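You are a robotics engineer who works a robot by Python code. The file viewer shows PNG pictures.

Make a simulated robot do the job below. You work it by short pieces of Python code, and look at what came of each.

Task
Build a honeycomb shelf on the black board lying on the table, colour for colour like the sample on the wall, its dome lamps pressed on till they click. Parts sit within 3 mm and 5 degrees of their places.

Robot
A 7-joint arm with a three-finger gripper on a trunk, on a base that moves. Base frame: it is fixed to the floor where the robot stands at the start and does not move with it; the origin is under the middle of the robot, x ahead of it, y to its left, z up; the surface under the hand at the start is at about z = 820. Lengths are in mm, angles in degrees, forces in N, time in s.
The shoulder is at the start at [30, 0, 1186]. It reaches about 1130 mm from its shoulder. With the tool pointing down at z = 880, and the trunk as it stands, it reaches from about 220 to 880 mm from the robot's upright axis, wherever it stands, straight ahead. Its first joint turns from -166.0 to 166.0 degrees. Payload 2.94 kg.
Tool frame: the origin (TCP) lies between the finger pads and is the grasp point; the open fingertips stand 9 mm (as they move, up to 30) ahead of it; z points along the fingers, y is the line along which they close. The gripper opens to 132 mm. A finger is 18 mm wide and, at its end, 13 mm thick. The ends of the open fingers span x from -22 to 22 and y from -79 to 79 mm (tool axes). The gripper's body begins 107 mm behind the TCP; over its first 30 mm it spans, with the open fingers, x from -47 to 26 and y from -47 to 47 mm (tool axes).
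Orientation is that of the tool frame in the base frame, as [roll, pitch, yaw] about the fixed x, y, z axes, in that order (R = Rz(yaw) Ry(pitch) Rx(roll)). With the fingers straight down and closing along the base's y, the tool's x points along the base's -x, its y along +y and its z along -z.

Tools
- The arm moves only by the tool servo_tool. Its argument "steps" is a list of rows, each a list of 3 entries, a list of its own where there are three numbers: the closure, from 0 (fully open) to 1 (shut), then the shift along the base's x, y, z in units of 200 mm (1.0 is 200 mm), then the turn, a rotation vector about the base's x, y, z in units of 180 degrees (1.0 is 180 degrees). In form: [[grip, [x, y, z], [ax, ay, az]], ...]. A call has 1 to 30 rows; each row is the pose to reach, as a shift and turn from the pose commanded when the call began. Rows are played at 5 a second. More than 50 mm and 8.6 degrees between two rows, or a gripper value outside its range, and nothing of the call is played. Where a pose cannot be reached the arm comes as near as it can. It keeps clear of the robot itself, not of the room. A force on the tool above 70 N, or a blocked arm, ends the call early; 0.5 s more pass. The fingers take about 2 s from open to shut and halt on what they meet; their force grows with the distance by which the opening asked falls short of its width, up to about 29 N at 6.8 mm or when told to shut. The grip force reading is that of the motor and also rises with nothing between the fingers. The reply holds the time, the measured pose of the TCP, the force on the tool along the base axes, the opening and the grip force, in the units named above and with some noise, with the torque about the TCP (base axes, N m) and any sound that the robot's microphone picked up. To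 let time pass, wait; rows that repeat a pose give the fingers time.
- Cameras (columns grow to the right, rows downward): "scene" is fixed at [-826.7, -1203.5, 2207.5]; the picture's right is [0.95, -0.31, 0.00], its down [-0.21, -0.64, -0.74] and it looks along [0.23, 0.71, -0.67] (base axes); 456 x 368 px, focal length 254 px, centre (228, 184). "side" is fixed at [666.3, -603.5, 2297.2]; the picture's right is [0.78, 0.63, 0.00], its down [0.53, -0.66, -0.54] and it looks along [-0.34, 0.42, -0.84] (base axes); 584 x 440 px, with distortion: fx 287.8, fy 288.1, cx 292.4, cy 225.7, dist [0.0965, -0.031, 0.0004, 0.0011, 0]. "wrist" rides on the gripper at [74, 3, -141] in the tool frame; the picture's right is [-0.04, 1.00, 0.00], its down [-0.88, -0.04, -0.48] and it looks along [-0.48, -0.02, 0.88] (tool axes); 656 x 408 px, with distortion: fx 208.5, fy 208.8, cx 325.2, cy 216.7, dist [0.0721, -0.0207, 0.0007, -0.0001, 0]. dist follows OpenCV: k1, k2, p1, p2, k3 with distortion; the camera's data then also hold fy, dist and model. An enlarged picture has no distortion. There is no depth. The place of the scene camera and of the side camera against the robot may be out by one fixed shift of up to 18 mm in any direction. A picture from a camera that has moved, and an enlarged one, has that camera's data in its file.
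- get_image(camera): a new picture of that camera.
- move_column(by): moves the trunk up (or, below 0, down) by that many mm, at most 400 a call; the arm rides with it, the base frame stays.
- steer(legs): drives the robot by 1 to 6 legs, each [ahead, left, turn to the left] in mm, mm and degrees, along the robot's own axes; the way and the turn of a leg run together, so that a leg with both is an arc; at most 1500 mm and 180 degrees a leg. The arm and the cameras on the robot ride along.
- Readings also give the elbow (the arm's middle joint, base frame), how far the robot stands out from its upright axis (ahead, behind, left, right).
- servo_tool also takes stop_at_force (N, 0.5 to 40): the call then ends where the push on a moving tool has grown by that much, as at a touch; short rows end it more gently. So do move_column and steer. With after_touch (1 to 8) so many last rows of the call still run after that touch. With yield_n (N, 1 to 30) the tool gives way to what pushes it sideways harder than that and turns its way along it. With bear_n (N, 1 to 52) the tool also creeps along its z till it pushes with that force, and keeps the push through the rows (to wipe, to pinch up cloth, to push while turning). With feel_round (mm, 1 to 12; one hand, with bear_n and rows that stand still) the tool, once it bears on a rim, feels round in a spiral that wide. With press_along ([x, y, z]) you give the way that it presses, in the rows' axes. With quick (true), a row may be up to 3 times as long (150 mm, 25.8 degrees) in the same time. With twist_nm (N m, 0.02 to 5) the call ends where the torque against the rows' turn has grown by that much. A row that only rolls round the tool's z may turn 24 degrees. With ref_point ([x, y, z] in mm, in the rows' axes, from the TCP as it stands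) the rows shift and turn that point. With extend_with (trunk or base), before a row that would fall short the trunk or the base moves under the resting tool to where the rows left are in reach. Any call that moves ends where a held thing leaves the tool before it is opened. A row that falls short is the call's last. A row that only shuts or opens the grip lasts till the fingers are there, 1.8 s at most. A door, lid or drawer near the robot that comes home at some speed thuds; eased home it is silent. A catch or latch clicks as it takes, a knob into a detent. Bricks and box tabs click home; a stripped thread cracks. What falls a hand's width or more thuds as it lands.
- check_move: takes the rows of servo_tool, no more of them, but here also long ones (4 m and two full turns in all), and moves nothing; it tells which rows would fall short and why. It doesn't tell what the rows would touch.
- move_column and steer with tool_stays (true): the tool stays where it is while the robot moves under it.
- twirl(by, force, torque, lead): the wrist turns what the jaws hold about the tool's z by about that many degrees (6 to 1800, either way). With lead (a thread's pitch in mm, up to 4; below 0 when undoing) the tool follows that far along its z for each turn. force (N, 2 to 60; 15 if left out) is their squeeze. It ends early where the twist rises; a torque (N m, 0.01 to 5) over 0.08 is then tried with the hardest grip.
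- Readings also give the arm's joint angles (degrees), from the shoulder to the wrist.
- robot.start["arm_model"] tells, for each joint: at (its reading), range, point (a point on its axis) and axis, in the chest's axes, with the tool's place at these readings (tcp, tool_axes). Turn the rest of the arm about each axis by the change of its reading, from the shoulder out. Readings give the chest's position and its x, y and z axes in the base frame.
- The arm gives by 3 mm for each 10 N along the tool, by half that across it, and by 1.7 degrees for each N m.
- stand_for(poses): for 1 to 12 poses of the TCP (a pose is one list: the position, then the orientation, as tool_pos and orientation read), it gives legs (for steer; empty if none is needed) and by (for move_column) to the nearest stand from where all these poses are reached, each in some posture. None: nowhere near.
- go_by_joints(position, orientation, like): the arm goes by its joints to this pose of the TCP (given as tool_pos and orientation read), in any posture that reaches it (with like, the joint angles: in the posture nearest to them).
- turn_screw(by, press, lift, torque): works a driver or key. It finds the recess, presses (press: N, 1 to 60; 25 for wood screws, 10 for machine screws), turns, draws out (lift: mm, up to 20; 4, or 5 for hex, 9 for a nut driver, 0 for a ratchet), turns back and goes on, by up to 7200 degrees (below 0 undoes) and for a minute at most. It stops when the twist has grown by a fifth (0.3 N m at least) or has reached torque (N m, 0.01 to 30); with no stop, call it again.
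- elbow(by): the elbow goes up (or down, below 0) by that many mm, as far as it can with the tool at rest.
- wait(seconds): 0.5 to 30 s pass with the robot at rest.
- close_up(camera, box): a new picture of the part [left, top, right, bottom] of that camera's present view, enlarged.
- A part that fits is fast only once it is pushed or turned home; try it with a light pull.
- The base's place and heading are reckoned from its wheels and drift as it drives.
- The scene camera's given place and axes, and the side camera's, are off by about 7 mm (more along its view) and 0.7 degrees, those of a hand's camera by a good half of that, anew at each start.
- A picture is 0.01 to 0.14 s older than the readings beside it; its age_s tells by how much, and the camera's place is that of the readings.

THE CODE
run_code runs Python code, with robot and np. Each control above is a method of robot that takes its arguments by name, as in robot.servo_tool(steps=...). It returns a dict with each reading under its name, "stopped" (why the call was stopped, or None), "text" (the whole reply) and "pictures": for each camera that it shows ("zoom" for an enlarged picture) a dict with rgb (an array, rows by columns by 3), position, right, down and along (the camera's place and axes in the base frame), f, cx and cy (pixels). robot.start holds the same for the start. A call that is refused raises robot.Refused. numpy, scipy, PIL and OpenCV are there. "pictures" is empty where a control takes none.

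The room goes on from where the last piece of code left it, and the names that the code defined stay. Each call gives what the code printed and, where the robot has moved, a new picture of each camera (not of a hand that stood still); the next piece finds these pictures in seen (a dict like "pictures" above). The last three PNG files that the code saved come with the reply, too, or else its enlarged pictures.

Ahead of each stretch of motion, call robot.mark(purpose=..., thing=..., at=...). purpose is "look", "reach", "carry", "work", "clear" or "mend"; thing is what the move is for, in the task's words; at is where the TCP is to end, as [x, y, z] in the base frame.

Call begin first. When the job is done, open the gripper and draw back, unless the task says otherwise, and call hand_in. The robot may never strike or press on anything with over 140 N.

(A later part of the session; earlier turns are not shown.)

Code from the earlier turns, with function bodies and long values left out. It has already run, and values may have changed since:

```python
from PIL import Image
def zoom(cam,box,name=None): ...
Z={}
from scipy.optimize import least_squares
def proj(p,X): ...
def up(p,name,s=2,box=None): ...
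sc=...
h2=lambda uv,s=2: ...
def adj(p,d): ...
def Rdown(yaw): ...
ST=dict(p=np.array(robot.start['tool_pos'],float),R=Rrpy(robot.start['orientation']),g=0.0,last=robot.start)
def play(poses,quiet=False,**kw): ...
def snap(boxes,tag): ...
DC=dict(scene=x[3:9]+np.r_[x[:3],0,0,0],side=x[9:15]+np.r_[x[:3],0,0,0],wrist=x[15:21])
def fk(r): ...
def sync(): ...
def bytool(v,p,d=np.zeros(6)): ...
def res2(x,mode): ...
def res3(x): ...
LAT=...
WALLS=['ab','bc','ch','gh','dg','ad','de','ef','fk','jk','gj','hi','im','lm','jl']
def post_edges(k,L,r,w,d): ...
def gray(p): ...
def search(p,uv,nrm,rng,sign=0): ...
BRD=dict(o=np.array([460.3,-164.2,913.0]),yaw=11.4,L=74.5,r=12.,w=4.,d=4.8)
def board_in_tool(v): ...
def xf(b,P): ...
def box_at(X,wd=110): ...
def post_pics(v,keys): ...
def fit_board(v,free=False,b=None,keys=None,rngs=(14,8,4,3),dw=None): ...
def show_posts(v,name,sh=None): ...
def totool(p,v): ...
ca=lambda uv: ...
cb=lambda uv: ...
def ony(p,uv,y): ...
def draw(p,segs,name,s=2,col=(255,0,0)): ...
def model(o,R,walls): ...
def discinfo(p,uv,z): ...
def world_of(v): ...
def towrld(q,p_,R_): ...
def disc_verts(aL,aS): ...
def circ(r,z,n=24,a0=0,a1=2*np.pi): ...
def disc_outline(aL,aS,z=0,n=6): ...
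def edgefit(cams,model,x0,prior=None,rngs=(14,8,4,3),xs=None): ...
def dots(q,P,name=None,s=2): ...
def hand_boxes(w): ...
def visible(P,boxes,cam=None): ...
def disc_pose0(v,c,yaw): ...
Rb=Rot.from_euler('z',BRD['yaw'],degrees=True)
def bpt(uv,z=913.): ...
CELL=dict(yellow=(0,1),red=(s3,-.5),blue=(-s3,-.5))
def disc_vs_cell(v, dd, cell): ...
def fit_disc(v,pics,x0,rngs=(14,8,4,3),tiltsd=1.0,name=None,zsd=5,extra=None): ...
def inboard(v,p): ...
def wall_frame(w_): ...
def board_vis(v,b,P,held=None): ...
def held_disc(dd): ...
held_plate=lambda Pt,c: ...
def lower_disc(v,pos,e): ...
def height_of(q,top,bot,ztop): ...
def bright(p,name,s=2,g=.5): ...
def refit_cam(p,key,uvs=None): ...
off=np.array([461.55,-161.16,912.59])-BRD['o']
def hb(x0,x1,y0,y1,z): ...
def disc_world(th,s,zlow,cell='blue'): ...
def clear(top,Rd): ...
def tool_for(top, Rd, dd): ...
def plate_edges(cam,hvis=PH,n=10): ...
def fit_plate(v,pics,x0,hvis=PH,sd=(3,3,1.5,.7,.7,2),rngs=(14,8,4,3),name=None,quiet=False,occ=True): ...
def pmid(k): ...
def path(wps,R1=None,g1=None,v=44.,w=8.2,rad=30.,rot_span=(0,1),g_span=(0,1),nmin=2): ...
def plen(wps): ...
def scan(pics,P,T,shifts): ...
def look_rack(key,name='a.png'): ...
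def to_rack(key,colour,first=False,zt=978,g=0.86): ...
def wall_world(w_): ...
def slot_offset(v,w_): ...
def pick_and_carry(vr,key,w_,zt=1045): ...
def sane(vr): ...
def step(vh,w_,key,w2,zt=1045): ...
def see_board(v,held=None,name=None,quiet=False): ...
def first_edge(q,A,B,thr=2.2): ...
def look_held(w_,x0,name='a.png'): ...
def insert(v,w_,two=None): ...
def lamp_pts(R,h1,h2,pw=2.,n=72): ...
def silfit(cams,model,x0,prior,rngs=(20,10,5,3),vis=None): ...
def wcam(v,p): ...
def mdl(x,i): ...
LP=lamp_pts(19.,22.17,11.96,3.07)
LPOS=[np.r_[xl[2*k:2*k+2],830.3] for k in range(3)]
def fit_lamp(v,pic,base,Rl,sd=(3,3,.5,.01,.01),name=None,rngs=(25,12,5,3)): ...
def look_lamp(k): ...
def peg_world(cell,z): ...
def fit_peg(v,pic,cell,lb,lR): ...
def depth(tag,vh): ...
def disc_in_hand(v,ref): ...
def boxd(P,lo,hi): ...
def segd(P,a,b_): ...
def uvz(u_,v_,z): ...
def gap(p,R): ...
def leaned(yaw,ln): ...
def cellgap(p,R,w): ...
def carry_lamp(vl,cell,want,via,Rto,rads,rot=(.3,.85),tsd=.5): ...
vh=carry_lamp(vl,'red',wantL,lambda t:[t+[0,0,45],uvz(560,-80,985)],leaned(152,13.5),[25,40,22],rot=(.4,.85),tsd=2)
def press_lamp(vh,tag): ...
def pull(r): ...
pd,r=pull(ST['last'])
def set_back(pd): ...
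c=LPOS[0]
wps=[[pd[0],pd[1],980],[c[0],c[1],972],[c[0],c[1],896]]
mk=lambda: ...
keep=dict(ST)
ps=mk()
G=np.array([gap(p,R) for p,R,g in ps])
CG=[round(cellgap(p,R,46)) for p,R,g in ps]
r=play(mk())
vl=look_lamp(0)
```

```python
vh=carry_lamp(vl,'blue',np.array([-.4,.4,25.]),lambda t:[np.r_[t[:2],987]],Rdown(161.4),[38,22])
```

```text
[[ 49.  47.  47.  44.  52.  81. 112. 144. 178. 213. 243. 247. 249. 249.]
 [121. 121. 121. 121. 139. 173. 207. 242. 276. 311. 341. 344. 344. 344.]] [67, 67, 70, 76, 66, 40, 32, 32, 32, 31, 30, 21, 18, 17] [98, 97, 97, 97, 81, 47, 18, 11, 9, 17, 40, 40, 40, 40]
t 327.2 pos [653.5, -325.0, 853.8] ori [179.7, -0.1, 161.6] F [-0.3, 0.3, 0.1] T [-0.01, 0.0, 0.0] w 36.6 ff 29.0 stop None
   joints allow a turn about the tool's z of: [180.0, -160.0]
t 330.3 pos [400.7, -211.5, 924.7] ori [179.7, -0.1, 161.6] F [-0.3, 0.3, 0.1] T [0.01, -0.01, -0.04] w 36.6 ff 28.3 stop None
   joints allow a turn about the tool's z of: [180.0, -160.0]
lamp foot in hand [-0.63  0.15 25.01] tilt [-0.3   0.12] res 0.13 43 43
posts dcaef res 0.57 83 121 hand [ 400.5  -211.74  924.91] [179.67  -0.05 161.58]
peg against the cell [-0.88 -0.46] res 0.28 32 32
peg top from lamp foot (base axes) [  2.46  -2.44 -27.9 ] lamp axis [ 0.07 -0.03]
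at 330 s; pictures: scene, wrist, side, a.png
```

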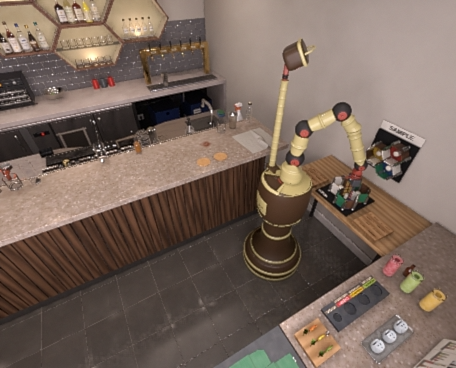

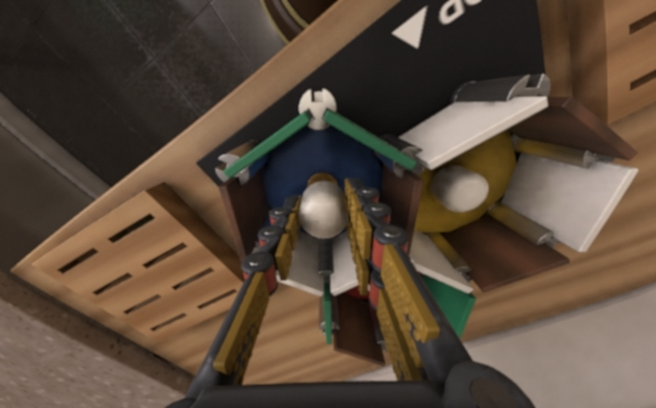

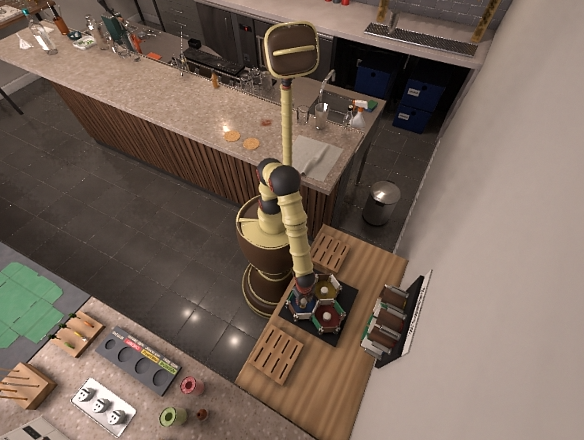

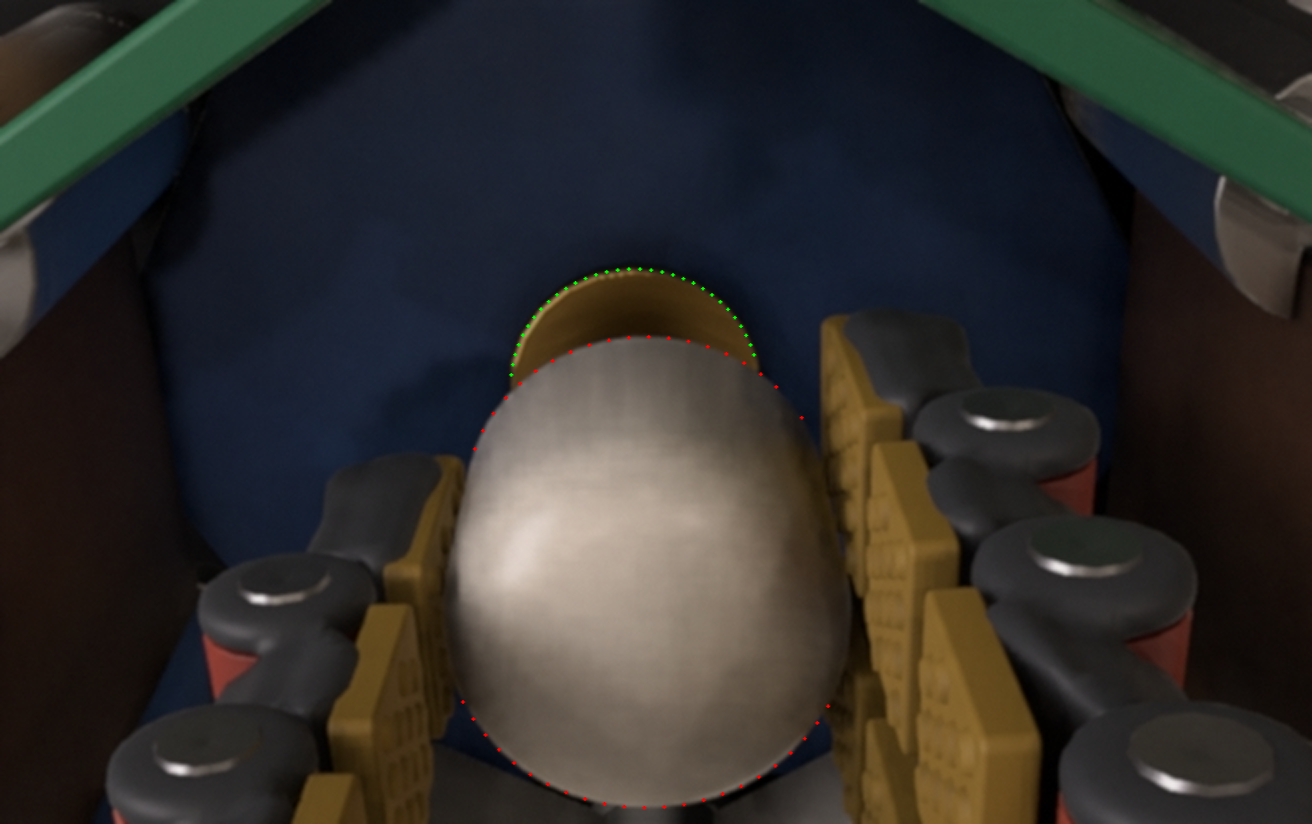

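```python
ST['p']=world_of(vh)[0]; d=vh['d']; pa=ST['p'].copy(); p0=pa+[d[0],d[1],0]; g=-d[2]; R1=ST['R']
ds=list(np.linspace(3,g-3,6))+[g-.5,g+1.5,g+3.5,g+6,g+8.5,g+10.5,g+12.5,g+14,g+15.5,g+17,g+18.5,g+20]
r=play([(pa+(p0-pa)*min((i+1)/3,1)-[0,0,x],R1,1.0) for i,x in enumerate(ds)],stop_at_force=9); ST['p']=np.r_[p0[:2],r['tool_pos'][2]]; ST['R']=R1
u=depth('onB',vh)
if 'snap' in r['text']: pd,r=pull(r)
```

```text
t 334.3 pos [404.5, -214.0, 882.4] ori [179.7, -0.1, 161.6] F [0.3, 0.7, 1.4] T [0.03, -0.03, 0.05] w 36.6 ff 28.6 stop stopped in row 17: the force on the tool changed by as much as was asked; the commanded pose now lies on the row's line, as far along as the tool got
   joints allow a turn about the tool's z of: [180.0, -160.0] | heard: snap | stopped in row 17: the force on the tool changed by as much as was asked; the commanded pose now lies on the row's line, as far along as the tool got
lamp foot in hand [-0.8   0.15 25.32] tilt [-0.    0.01] res 0.17 45 45
posts dcaef res 0.87 60 108 hand [ 403.65 -214.64  882.48] [179.6   -0.03 161.65]
lamp foot [ 404.49 -214.58  857.16] over the disc 5.2
t 335.4 pos [403.0, -214.7, 884.2] ori [179.6, 0.1, 161.7] F [1.1, 1.6, -3.3] T [0.12, -0.06, 0.06] w 36.6 ff 28.6 stop None
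   mean force: [0.99, 1.55, -3.8] | joints allow a turn about the tool's z of: [180.0, -160.0]
at 335 s; pictures: scene, wrist, side, a.png, b.png
```

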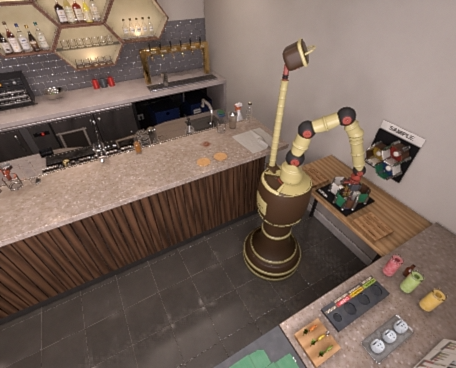

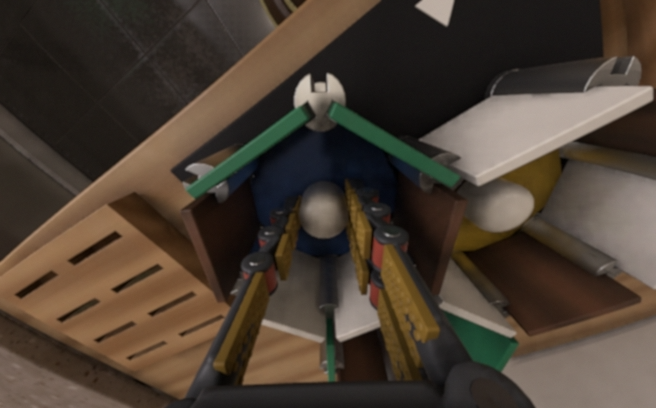

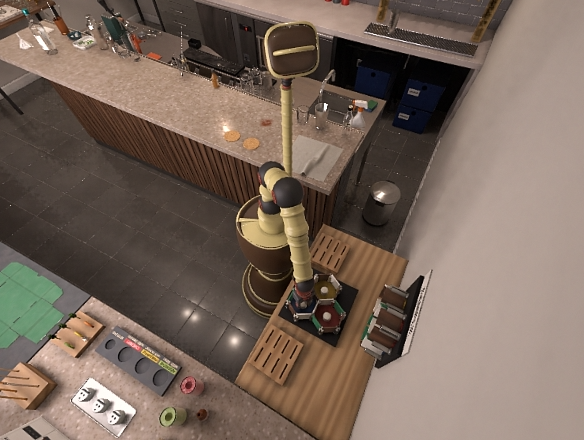

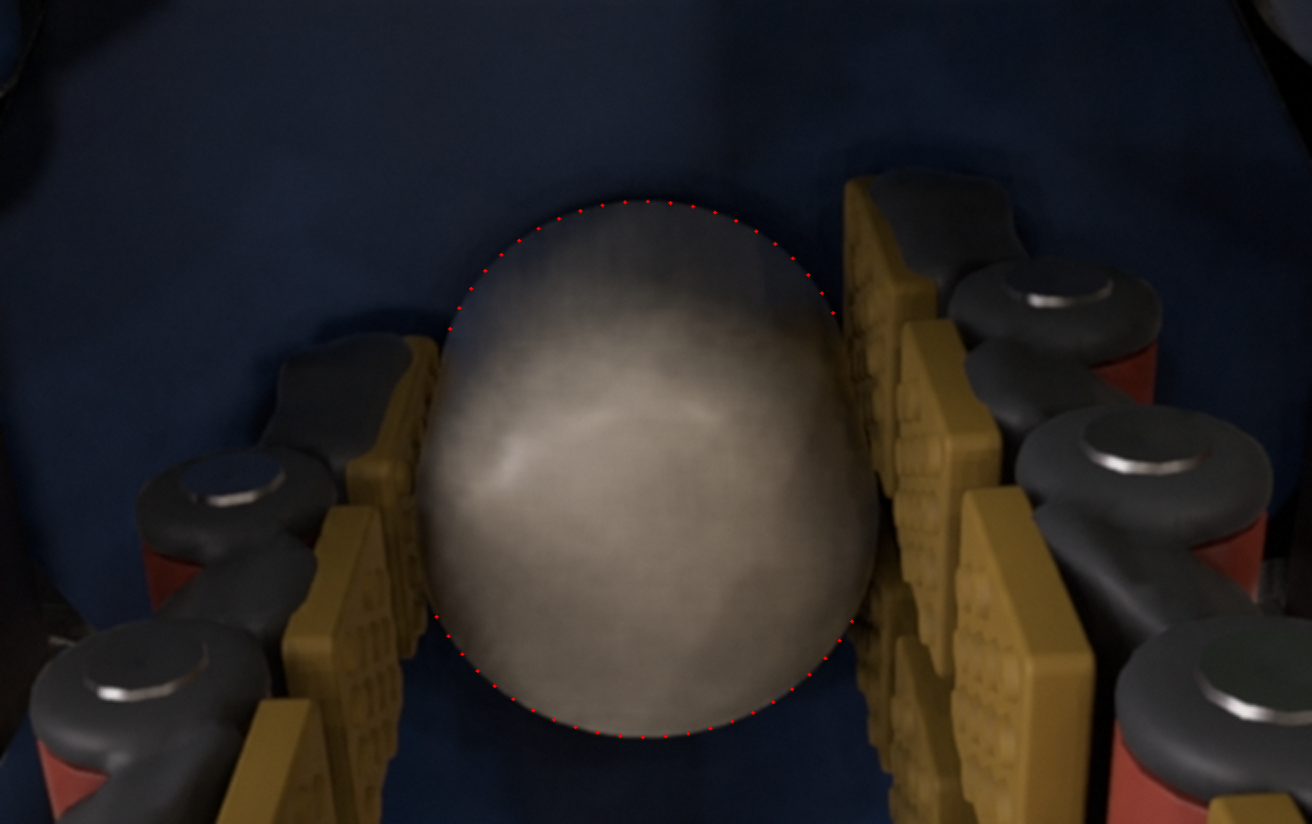

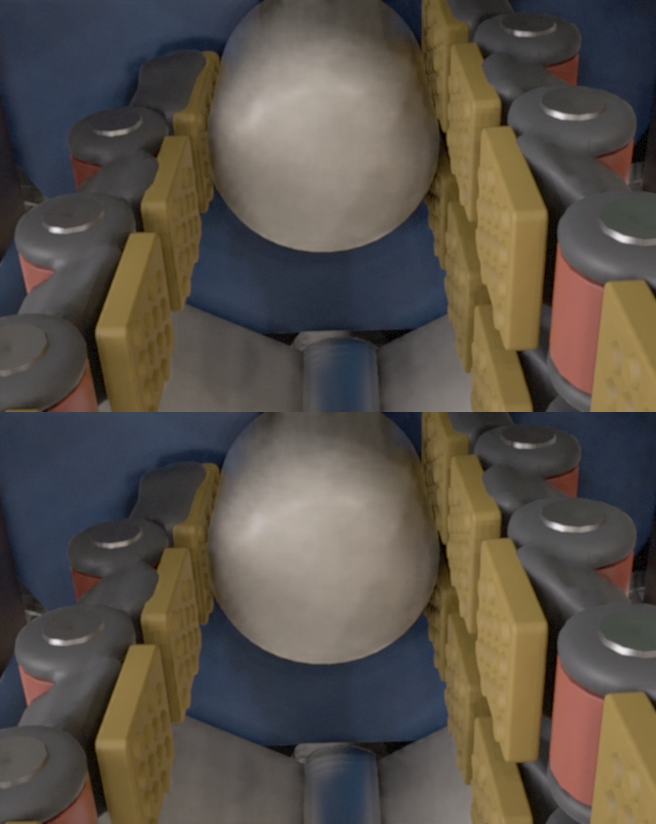

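```python
set_back(pd)
end=np.array([372,-150,1075.]); robot.mark(purpose='clear',thing='dome lamp',at=end.tolist())
r=play(path([[pd[0],pd[1],995],end],None,0.0,rad=22,g_span=(.45,1),v=34)+[(end,ST['R'],0.0)])
vf=snap([[0,0,656,408]],'final'); see_board(vf); up(vf['pics'][0],'a.png',2)
Z['fd']=zoom('side',[272,262,369,340]); up(Z['fd'],'b.png',2); Z['fs']=zoom('scene',[312,165,382,222]); up(Z['fs'],'c.png',2)
```

```text
t 336.2 pos [403.3, -214.9, 882.8] ori [179.7, 0.0, 161.6] F [0.3, 2.4, -0.2] T [0.02, 0.01, 0.0] w 36.6 ff 29.3 stop None
   joints allow a turn about the tool's z of: [180.0, -160.0]
t 337.0 pos [403.6, -214.0, 882.0] ori [-179.8, -0.1, 161.7] F [0.1, -0.6, -0.6] T [-0.02, -0.03, -0.04] w 44.5 ff 0.1 stop None
   mean force: [-0.39, 0.73, 0.73] | joints allow a turn about the tool's z of: [180.0, -160.0]
t 339.4 pos [371.7, -149.4, 1077.0] ori [-179.8, 0.3, 161.4] F [-0.5, 0.5, 0.7] T [-0.01, -0.07, -0.03] w 131.6 ff 0.4 stop None
   joints allow a turn about the tool's z of: [170.0, -160.0]
posts gdjabefkiml res 0.27 214 225 hand [ 372.59 -151.07 1075.57] [-179.93    0.28  161.52]
at 339 s; pictures: scene, wrist, side, a.png, b.png, c.png
```

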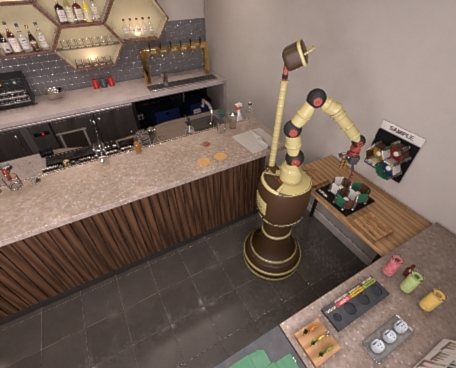

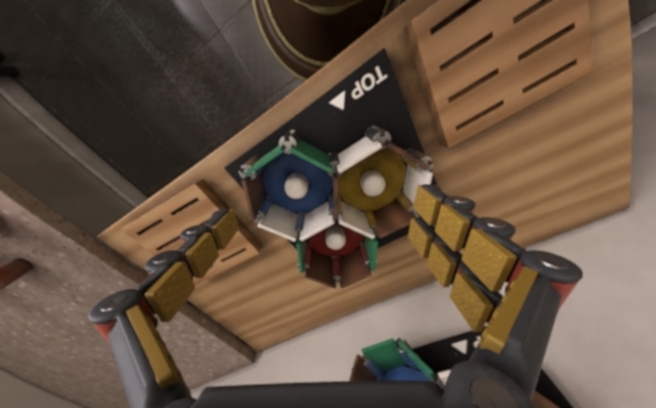

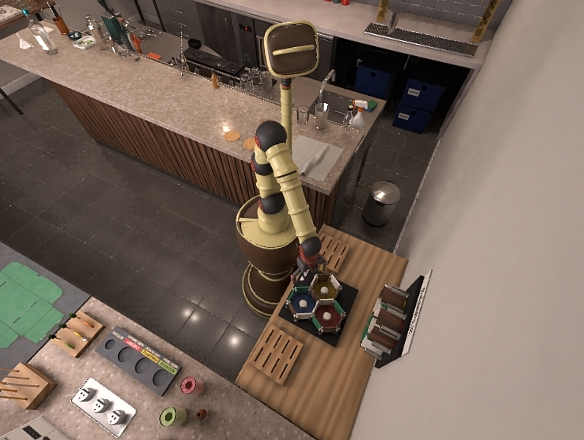

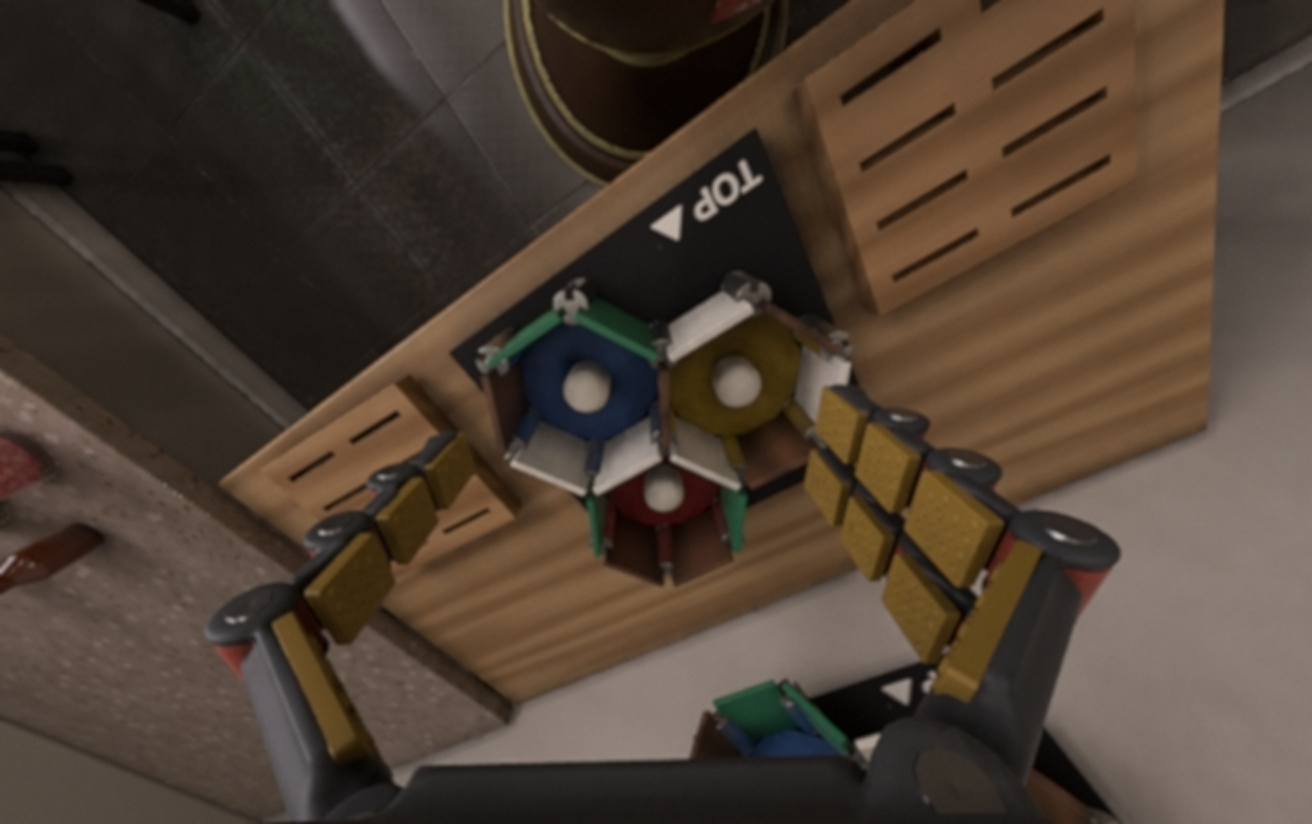

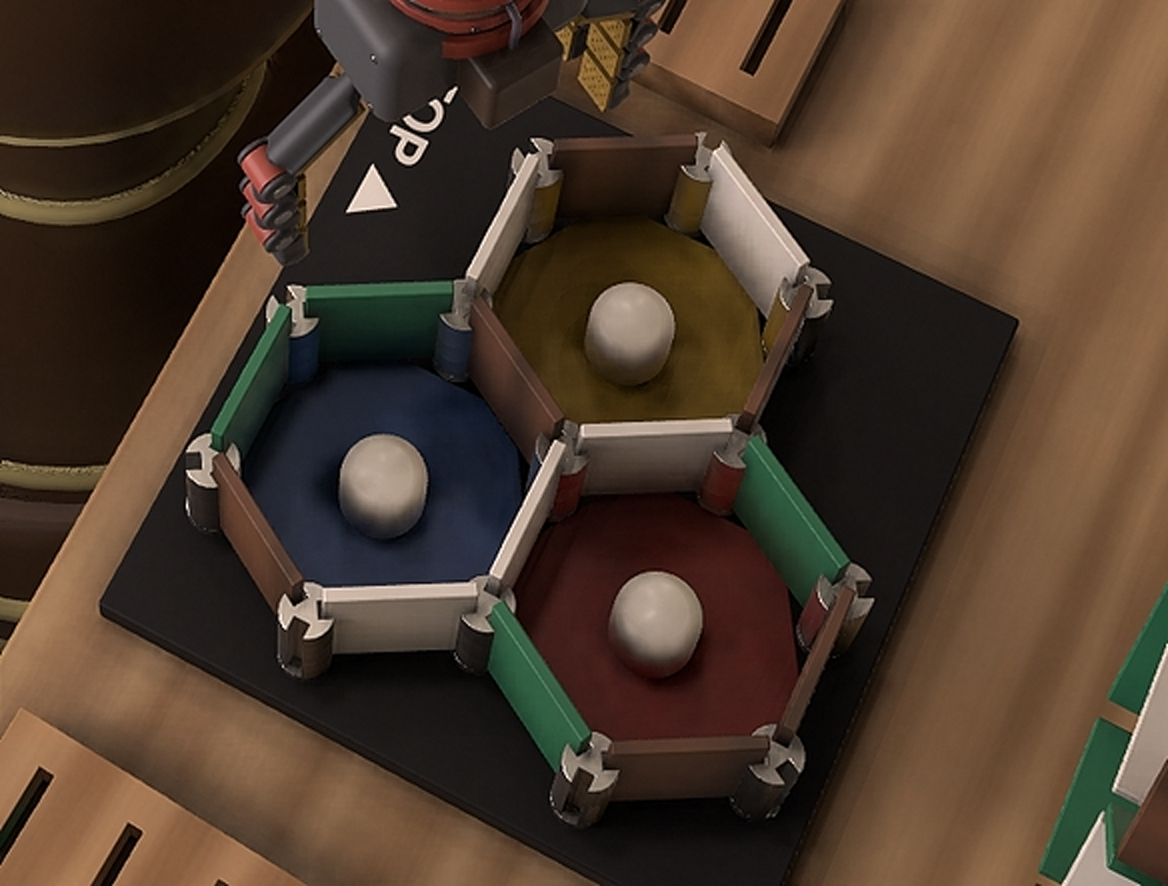

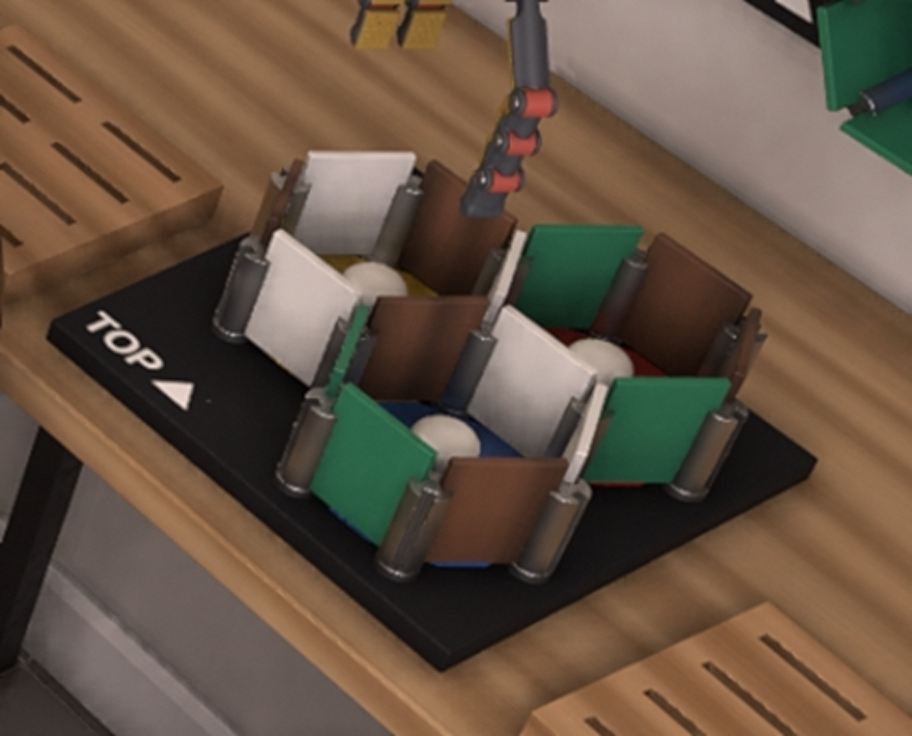

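```python
pz=zoom('wrist',[220,125,445,300]); q=wcam(vf,pz)
segs=[]
for w_ in WALLS:
    m,R=wall_frame(w_); segs.append(BRD['o']+Rb.apply(m+np.array([[-31.9,-3,20],[31.9,-3,20],[31.9,3,20],[-31.9,3,20],[-31.9,-3,20]])@R.T))
draw(q,segs,'a.png',col=(255,255,0))
# scene camera set on the visible post tops, then the same outlines
qs=adj(Z['fs'],DC['scene']); qs['position']=qs['position']-off
Pm=np.concatenate([np.linspace(s_[0]*.5+s_[3]*.5,s_[1]*.5+s_[2]*.5,2) for s_ in segs])
old=adj(Z['sb'],DC['scene']); old['position']=old['position']-off
PP=np.array([bpt(LAT[k]) for k in sc if len(k)==1]); UV=h2([sc[k] for k in sc if len(k)==1])
dc=least_squares(lambda d:np.r_[(proj(adj(old,d),PP)-UV).ravel()/.5,d[:3]/5,d[3:]/.2],np.zeros(6)).x
draw(adj(qs,dc),segs,'b.png',col=(255,255,0))
for cell in CELL:
    c=bpt(CELL[cell],856.5); bx,uv=box_at(vf['R'].inv().apply(c+[0,0,17]-vf['p'])); qq=wcam(vf,zoom('wrist',bx))
    x,e,n1,n,M=silfit([qq],lambda x,i:LP+c+x,np.zeros(3),lambda x:x/np.array([3,3,3])*.5,rngs=(10,5,3)); print(cell,'lamp off its place (u,v,z)',Rb.inv().apply(x),'res %.2f'%e,n1,n)
Z['ss4']=zoom('scene',[355,126,431,187]); up(Z['ss4'],'c.png',3,box=[60,60,340,330])
```

```text
yellow lamp off its place (u,v,z) [ 1.84  0.09 -0.03] res 0.18 70 70
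red lamp off its place (u,v,z) [ 0.02 -0.44  0.24] res 0.11 67 67
blue lamp off its place (u,v,z) [ 0.02 -1.43 -0.11] res 0.15 70 70
at 339 s; pictures: a.png, b.png, c.png
```

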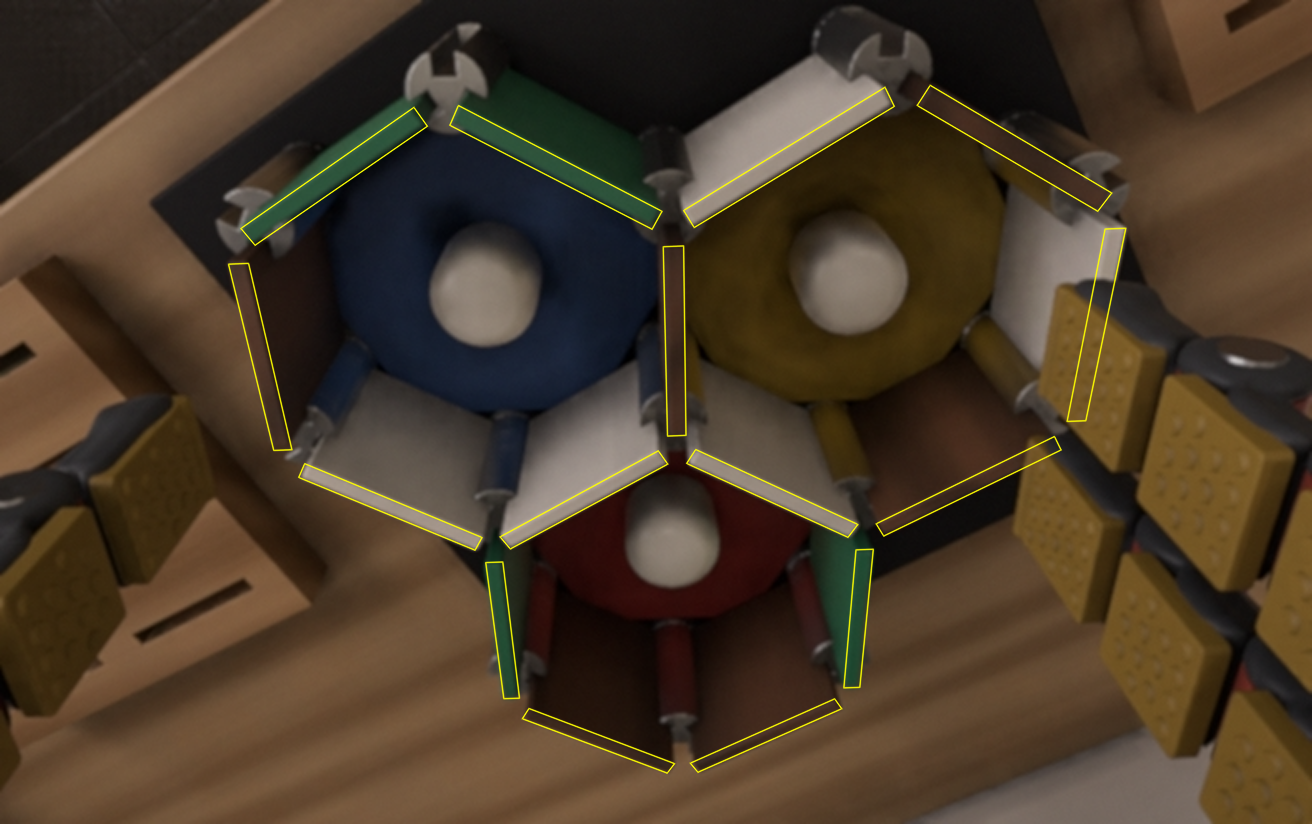

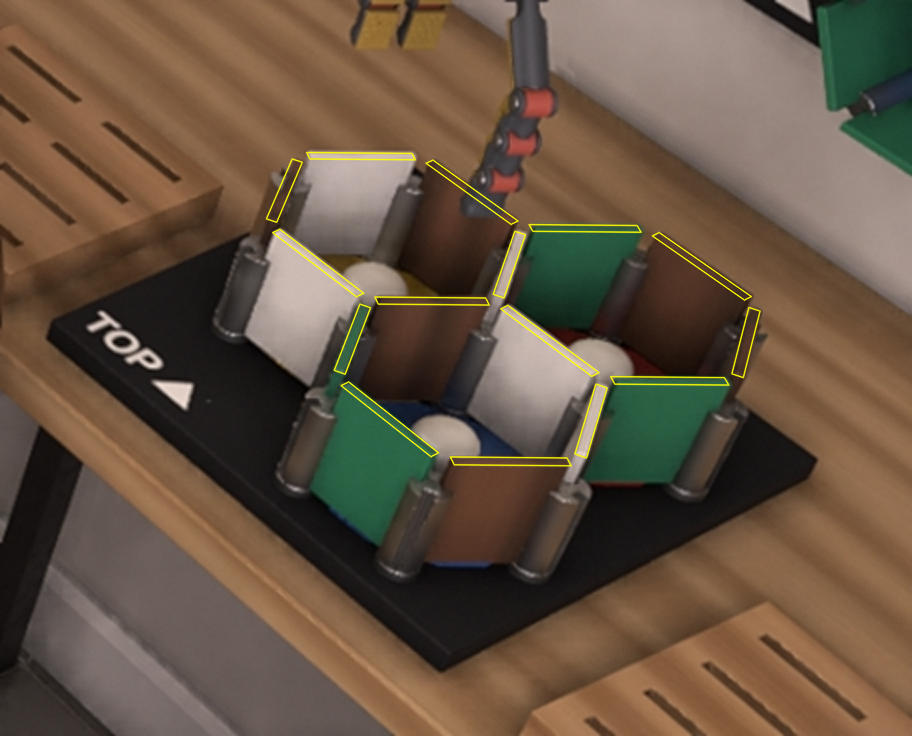

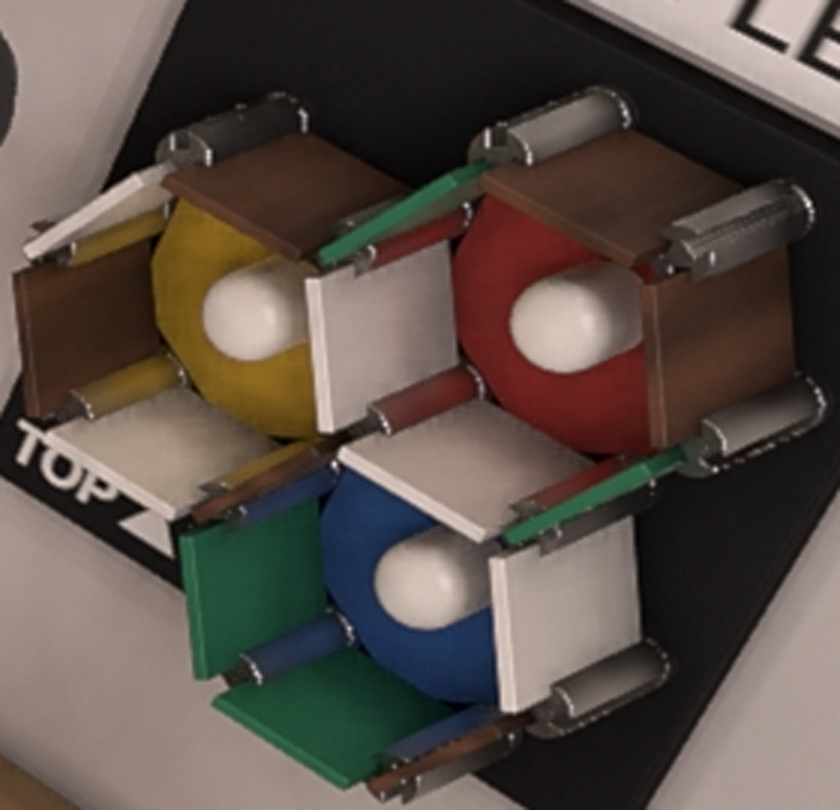

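Request:
hand_in()

```text
Handed in.
```

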